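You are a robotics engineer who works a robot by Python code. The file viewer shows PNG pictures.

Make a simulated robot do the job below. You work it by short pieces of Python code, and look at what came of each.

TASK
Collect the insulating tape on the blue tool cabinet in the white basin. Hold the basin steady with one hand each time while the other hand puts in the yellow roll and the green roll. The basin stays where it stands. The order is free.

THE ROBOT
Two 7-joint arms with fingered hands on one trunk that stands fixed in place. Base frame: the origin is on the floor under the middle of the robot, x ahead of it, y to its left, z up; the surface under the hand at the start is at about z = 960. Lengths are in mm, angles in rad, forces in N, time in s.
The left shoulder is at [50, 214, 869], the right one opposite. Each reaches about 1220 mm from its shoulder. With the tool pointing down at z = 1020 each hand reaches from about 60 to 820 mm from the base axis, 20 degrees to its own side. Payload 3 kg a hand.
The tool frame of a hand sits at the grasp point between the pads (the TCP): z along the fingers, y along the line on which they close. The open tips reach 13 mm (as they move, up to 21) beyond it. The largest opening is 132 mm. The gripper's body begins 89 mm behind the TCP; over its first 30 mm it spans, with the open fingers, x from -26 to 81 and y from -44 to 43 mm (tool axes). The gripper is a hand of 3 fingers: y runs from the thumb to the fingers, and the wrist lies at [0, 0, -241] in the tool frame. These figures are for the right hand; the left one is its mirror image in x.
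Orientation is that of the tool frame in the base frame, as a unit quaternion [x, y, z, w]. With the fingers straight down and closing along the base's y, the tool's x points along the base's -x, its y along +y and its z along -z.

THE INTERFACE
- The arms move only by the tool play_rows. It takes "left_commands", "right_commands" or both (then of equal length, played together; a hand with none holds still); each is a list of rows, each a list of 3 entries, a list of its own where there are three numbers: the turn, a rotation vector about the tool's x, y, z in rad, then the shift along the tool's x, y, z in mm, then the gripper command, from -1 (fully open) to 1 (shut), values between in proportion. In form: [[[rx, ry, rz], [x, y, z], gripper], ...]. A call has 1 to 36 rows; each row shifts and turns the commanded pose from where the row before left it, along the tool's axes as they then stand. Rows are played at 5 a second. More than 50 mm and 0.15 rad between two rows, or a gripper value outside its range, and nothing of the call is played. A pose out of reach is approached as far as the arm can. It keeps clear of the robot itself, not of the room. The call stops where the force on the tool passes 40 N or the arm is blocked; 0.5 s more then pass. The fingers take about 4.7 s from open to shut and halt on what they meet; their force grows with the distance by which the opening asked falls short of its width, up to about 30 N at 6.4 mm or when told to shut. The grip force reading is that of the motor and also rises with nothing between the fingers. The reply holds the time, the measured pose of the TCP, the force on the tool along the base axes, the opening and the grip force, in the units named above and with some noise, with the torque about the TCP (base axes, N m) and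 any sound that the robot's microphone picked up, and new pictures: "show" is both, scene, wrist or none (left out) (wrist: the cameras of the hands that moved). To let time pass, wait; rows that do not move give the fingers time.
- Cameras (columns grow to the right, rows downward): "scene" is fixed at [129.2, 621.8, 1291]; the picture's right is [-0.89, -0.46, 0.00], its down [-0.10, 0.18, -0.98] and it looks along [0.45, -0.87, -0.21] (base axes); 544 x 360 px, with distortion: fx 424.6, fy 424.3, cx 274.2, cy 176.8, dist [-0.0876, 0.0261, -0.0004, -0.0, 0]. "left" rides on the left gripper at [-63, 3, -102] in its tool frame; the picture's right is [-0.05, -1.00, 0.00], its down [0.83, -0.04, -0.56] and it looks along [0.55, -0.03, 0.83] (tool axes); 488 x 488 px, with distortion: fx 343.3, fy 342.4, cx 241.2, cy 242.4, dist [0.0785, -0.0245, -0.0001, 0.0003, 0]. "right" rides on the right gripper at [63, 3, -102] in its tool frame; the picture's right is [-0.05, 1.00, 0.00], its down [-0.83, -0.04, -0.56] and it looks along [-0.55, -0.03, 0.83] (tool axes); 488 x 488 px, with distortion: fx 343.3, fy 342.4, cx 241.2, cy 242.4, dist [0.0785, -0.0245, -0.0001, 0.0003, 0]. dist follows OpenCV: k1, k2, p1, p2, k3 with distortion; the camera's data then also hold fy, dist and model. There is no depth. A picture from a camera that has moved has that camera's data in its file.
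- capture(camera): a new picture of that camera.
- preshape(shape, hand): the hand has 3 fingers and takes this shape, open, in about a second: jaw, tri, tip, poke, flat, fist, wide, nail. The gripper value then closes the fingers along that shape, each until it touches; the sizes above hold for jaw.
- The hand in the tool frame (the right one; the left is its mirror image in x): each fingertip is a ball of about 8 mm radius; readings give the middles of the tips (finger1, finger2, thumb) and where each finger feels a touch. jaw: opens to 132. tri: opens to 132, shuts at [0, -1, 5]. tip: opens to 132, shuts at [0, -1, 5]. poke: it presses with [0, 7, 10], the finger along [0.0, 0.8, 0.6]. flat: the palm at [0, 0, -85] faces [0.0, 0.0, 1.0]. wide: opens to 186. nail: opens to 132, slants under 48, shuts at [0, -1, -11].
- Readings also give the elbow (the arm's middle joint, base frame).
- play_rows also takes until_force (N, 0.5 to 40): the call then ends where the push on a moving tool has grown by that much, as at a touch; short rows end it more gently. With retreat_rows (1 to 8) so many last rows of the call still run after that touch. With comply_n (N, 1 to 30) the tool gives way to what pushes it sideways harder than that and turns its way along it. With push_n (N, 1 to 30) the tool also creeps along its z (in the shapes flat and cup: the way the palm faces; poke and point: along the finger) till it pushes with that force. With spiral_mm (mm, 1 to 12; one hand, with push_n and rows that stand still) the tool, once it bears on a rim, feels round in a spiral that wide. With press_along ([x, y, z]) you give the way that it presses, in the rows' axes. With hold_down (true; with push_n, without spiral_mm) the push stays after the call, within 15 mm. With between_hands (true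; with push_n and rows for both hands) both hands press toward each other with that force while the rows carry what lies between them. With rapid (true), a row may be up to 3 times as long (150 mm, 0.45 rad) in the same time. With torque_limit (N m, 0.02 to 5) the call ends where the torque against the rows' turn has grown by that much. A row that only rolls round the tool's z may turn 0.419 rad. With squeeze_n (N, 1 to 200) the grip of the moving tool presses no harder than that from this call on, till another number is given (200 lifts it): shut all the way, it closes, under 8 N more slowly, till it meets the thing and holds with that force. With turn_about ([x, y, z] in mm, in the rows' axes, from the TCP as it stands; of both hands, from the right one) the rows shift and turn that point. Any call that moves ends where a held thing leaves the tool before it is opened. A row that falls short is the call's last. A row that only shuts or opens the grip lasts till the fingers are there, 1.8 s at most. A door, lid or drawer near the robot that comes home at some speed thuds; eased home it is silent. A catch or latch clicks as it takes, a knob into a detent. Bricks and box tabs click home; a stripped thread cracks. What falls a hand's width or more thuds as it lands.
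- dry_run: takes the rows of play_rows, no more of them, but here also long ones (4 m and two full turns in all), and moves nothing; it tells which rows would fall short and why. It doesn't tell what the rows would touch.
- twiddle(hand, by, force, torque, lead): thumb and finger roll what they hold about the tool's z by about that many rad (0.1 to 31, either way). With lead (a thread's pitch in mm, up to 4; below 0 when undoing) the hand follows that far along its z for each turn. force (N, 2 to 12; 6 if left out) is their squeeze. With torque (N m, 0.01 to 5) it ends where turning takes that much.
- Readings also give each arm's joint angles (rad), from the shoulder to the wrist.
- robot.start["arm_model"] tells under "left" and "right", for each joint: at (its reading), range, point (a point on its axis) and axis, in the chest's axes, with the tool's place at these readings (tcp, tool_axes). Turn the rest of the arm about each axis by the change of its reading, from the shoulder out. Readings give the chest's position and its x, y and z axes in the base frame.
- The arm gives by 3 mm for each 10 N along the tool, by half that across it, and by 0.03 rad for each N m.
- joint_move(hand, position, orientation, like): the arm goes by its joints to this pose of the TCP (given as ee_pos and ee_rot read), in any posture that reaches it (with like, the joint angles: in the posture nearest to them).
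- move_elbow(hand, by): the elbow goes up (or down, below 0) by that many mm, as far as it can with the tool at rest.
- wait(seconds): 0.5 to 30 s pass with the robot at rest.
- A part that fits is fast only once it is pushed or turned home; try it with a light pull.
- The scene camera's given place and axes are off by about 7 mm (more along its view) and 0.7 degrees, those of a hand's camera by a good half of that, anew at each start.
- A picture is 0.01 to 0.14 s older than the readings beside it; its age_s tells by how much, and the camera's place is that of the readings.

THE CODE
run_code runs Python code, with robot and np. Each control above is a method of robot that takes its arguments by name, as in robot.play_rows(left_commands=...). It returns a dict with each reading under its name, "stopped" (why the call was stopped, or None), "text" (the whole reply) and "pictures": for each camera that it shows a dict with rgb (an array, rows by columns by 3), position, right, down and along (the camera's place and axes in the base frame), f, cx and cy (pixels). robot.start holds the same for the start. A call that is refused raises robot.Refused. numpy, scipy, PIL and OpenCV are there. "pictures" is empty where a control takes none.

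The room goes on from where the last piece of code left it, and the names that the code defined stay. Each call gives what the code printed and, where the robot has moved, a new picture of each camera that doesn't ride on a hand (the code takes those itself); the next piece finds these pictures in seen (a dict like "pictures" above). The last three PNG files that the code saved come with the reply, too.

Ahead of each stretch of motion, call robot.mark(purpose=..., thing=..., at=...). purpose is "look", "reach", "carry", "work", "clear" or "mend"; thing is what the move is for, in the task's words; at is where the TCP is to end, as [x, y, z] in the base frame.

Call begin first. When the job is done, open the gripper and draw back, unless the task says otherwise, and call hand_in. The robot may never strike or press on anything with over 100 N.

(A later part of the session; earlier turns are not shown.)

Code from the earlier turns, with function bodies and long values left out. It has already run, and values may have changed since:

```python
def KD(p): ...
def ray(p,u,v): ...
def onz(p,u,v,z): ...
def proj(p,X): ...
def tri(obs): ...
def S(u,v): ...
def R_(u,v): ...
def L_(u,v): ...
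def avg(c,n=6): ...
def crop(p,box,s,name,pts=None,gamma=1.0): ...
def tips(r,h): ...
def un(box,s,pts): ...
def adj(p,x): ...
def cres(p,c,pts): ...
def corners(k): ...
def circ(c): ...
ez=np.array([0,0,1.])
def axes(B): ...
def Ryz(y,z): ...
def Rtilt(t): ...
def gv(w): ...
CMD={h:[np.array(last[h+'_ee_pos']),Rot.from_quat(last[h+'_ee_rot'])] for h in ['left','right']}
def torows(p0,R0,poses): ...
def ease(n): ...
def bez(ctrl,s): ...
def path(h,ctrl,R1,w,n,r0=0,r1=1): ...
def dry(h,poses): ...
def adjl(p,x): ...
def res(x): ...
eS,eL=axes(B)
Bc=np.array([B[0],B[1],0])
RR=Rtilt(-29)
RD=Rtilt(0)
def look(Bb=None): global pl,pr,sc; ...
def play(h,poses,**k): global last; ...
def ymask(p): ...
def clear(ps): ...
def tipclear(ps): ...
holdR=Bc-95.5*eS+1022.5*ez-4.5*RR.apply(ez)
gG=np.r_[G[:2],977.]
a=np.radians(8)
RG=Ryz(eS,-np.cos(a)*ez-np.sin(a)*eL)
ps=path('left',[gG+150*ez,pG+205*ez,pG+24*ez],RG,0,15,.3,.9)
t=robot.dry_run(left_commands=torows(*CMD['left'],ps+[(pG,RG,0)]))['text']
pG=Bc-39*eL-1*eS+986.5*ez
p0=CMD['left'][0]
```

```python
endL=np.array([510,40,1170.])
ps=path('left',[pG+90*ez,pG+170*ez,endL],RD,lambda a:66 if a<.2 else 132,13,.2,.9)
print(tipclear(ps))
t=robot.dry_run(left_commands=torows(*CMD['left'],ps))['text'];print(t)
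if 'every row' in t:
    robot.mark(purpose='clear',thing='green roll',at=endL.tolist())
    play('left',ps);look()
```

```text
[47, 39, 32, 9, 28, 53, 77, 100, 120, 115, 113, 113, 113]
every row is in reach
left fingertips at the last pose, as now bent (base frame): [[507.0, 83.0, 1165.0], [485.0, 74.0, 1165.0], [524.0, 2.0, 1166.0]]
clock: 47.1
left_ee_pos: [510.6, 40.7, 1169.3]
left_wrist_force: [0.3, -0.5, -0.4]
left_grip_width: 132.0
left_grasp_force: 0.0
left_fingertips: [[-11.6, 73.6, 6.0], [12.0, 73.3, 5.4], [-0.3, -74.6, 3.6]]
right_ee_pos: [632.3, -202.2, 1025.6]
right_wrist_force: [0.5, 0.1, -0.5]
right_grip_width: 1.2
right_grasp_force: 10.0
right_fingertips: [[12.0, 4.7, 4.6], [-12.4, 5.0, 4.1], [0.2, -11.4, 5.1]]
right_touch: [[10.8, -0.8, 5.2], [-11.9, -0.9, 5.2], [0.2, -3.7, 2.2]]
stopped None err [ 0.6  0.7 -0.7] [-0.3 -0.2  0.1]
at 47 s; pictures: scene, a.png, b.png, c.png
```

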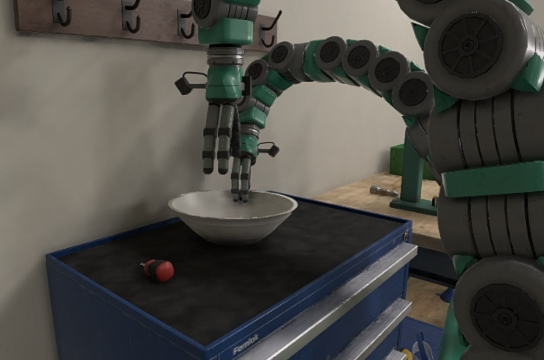

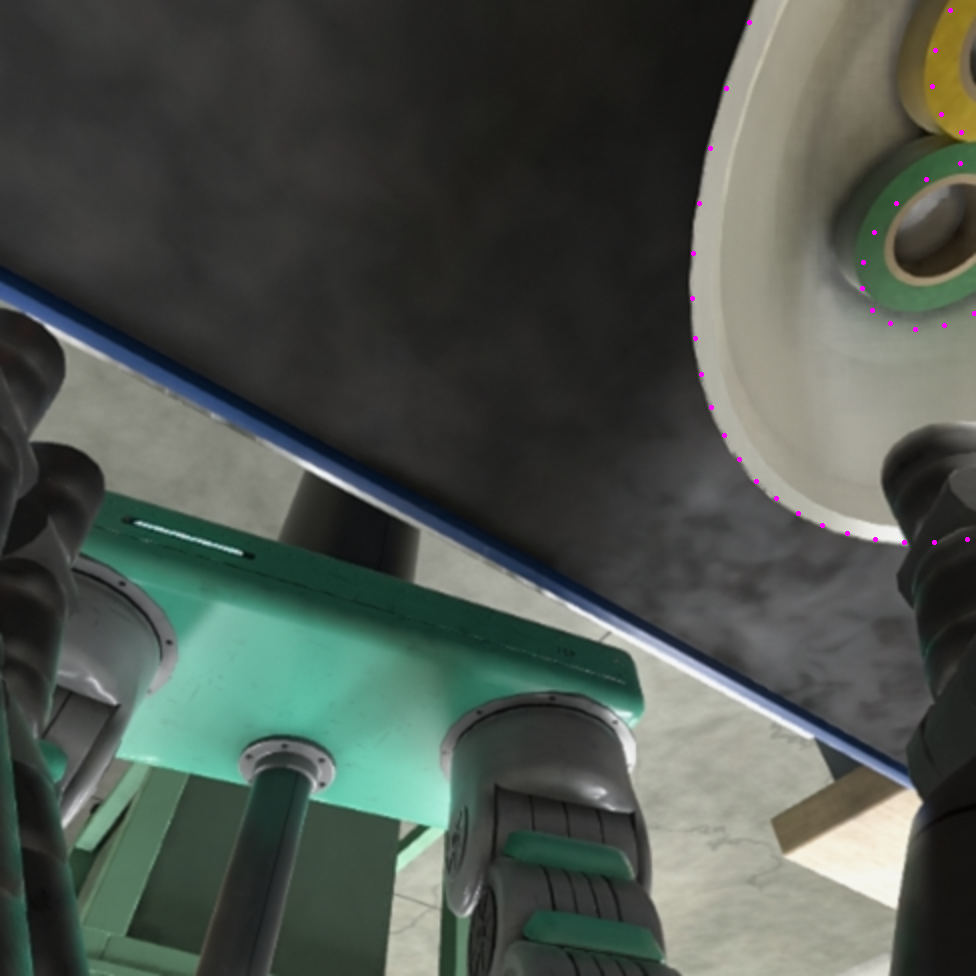

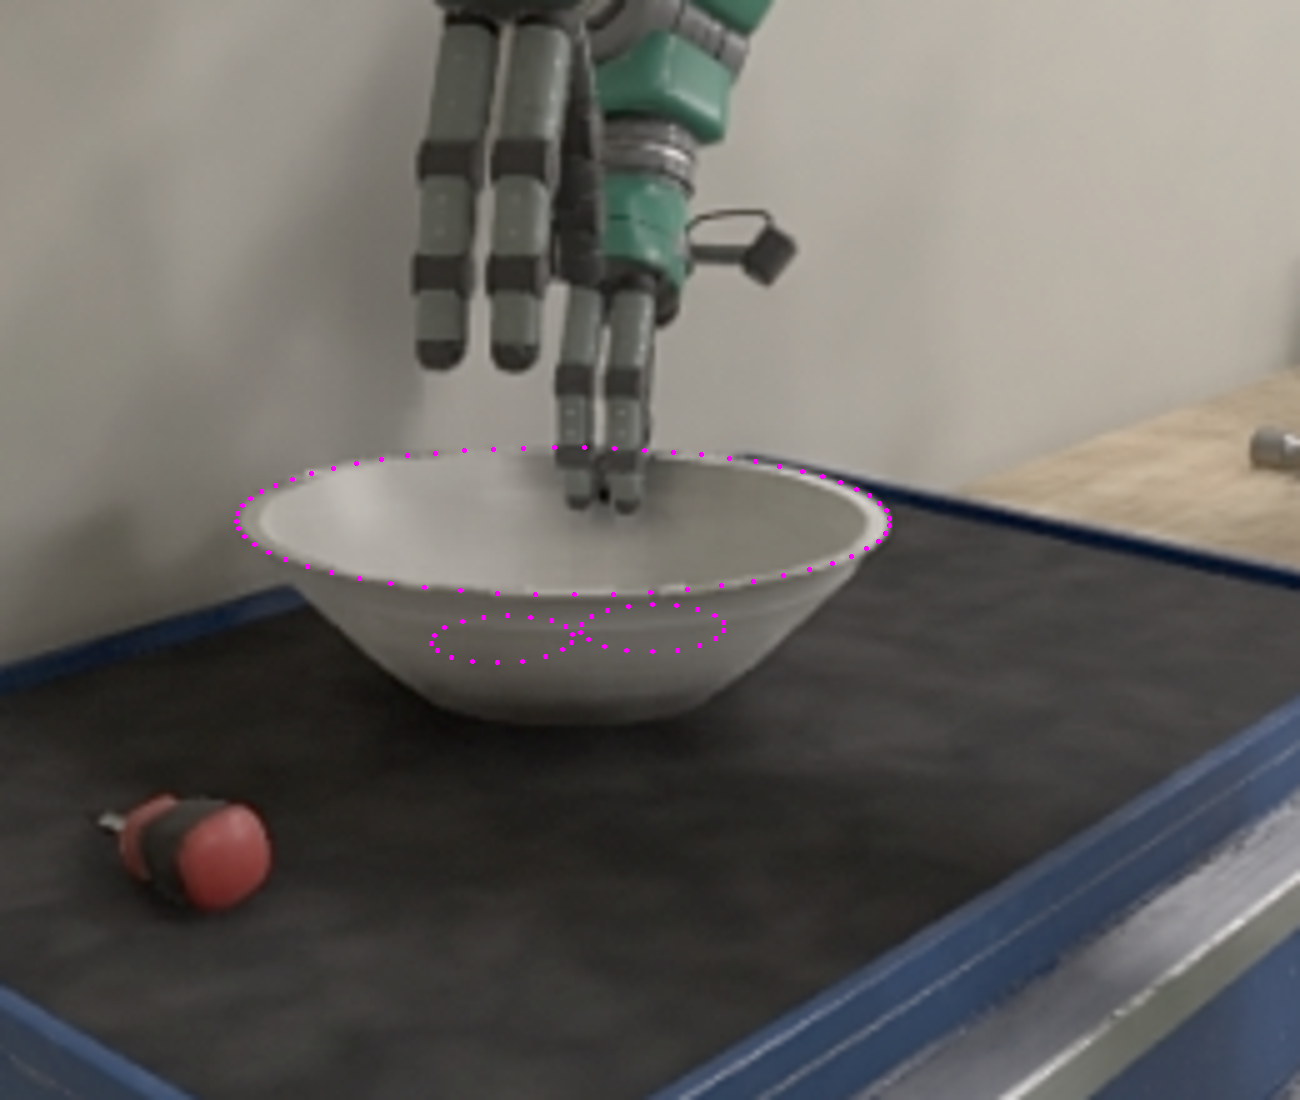

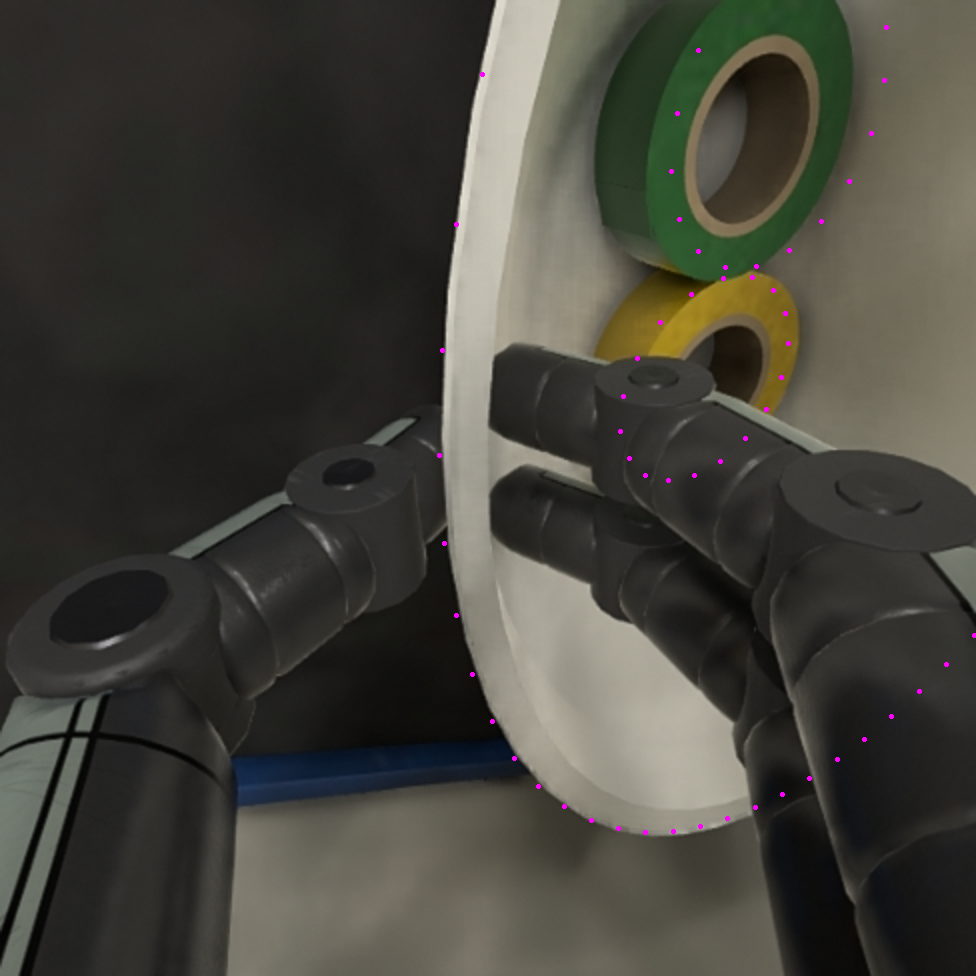

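```python
endR=np.array([520,-240,1180.])
ps=path('right',[holdR-70*RR.apply(ez),holdR-130*RR.apply(ez),endR],RD,lambda a:50 if a<.1 else 132,16,.25,.95)
print(tipclear(ps))
t=robot.dry_run(right_commands=torows(*CMD['right'],ps))['text'];print(t)
if 'every row' in t:
    robot.mark(purpose='clear',thing='white basin',at=endR.tolist())
    play('right',[(holdR,RR,28)])
    play('right',ps);look()
```

```text
[26, 22, 18, 59, 62, 72, 84, 97, 108, 114, 116, 118, 118, 119, 121, 122]
every row is in reach
right fingertips at the last pose, as now bent (base frame): [[507.0, -239.0, 1177.0], [529.0, -231.0, 1177.0], [523.0, -250.0, 1177.0]]
clock: 48.5
left_ee_pos: [510.8, 40.5, 1169.3]
left_wrist_force: [0.1, -0.4, -0.7]
left_mean force: [-0.11, 0.07, 0.13]
left_grip_width: 132.0
left_grasp_force: 0.0
left_fingertips: [[-11.6, 73.6, 6.0], [12.0, 73.3, 5.4], [-0.3, -74.6, 3.6]]
right_ee_pos: [632.3, -202.2, 1025.8]
right_wrist_force: [-0.1, 0.1, 0.2]
right_mean force: [0.22, -0.23, -0.16]
right_grip_width: 27.9
right_grasp_force: 0.1
right_fingertips: [[12.2, 22.6, 5.5], [-11.9, 21.0, 4.9], [-0.6, -23.3, 3.9]]
stopped None err [-0.2  2.  -0.6] [-0.2  0.  -0.1] 

clock: 52.0
left_ee_pos: [510.8, 40.5, 1169.3]
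left_wrist_force: [0.1, 0.2, -1.0]
left_grip_width: 132.0
left_grasp_force: 0.1
left_fingertips: [[-11.6, 73.6, 6.0], [12.0, 73.3, 5.4], [-0.3, -74.6, 3.6]]
right_ee_pos: [519.9, -241.0, 1180.2]
right_wrist_force: [-0.2, 0.8, 0.4]
right_grip_width: 132.0
right_grasp_force: 0.1
right_fingertips: [[12.1, 73.3, 5.1], [-12.1, 74.0, 6.0], [0.1, -75.1, 5.1]]
stopped None err [-0.1 -1.   0.2] [ 0.  0. -0.]
at 52 s; pictures: scene, a.png, b.png, c.png
```

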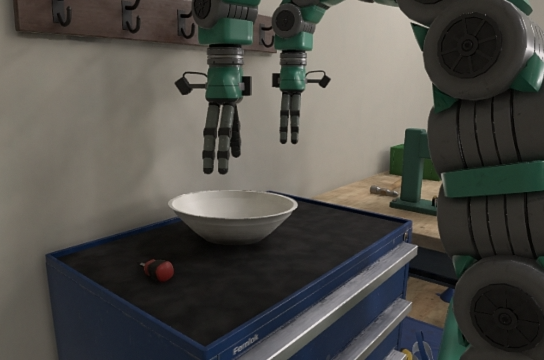

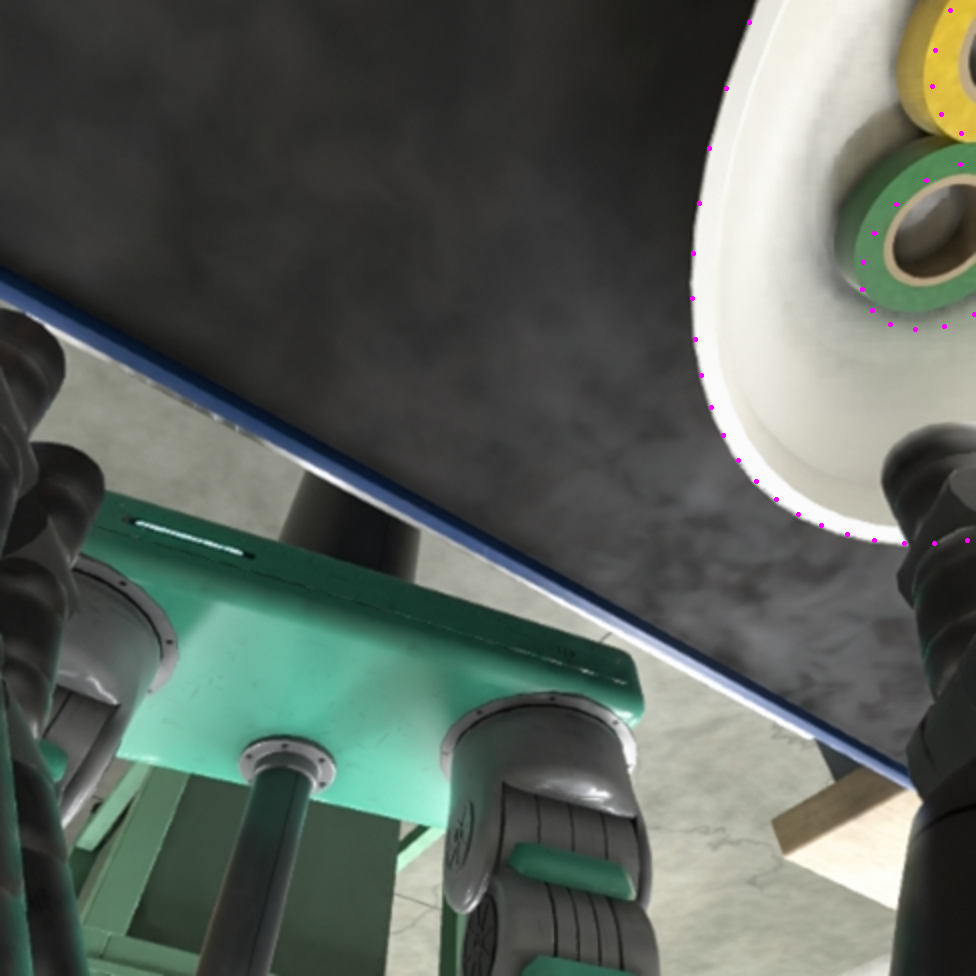

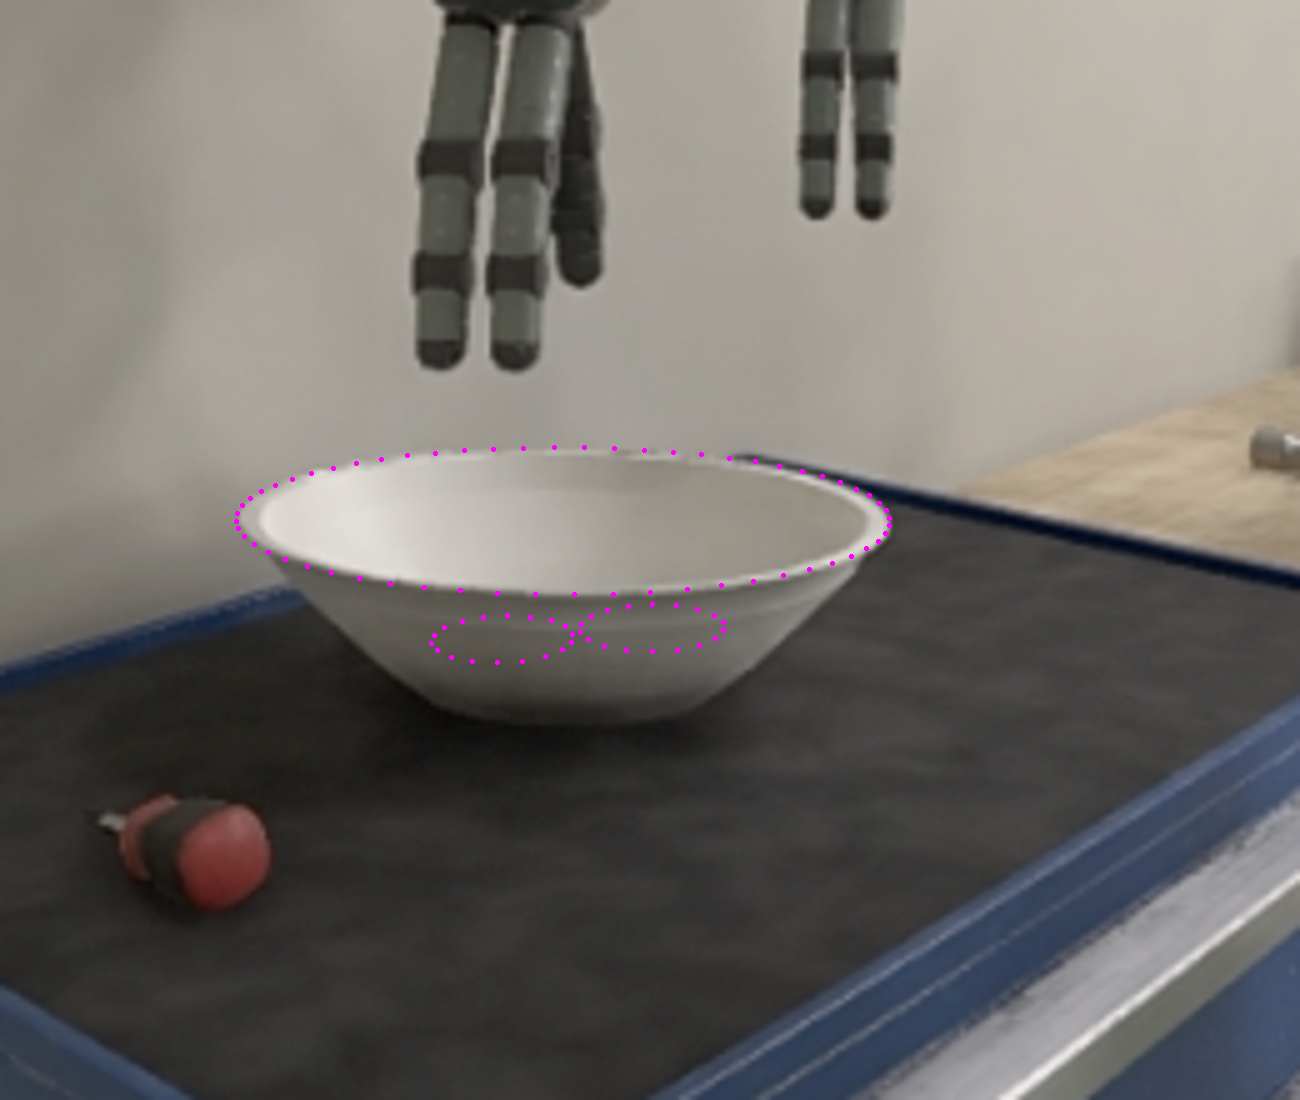

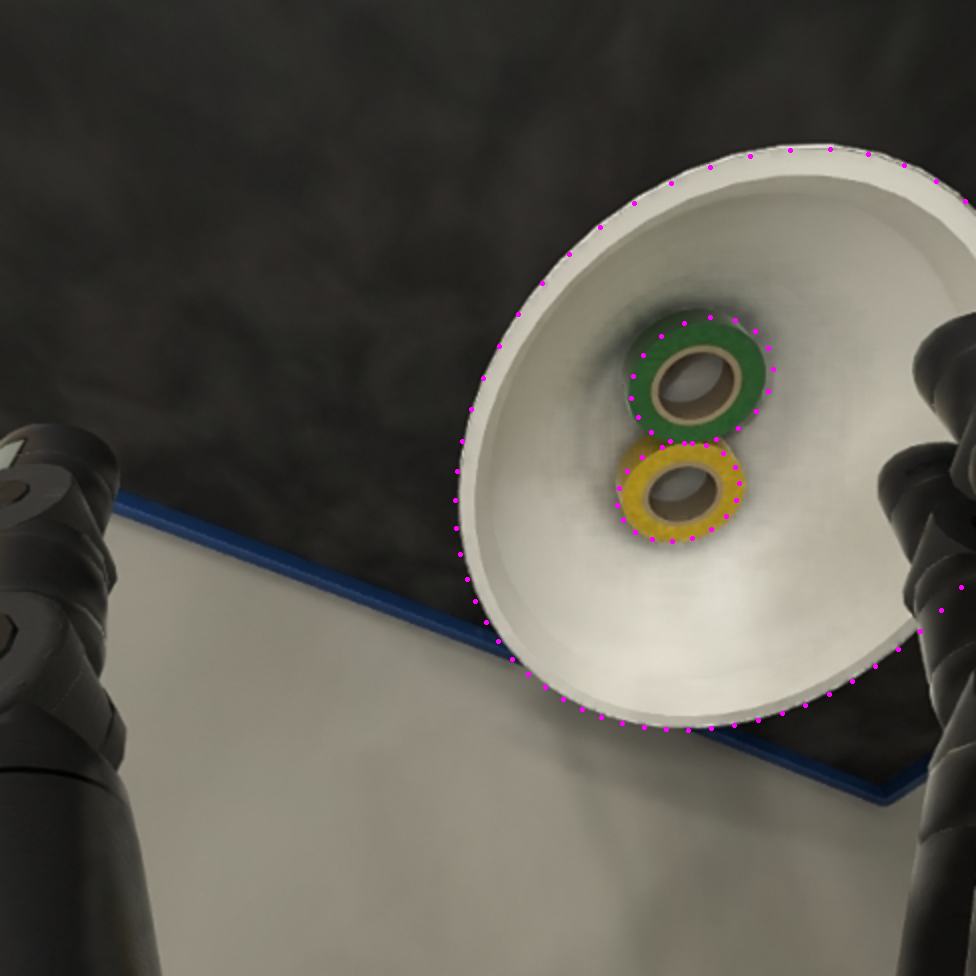

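Request:
hand_in()

```text
Handed in.
```

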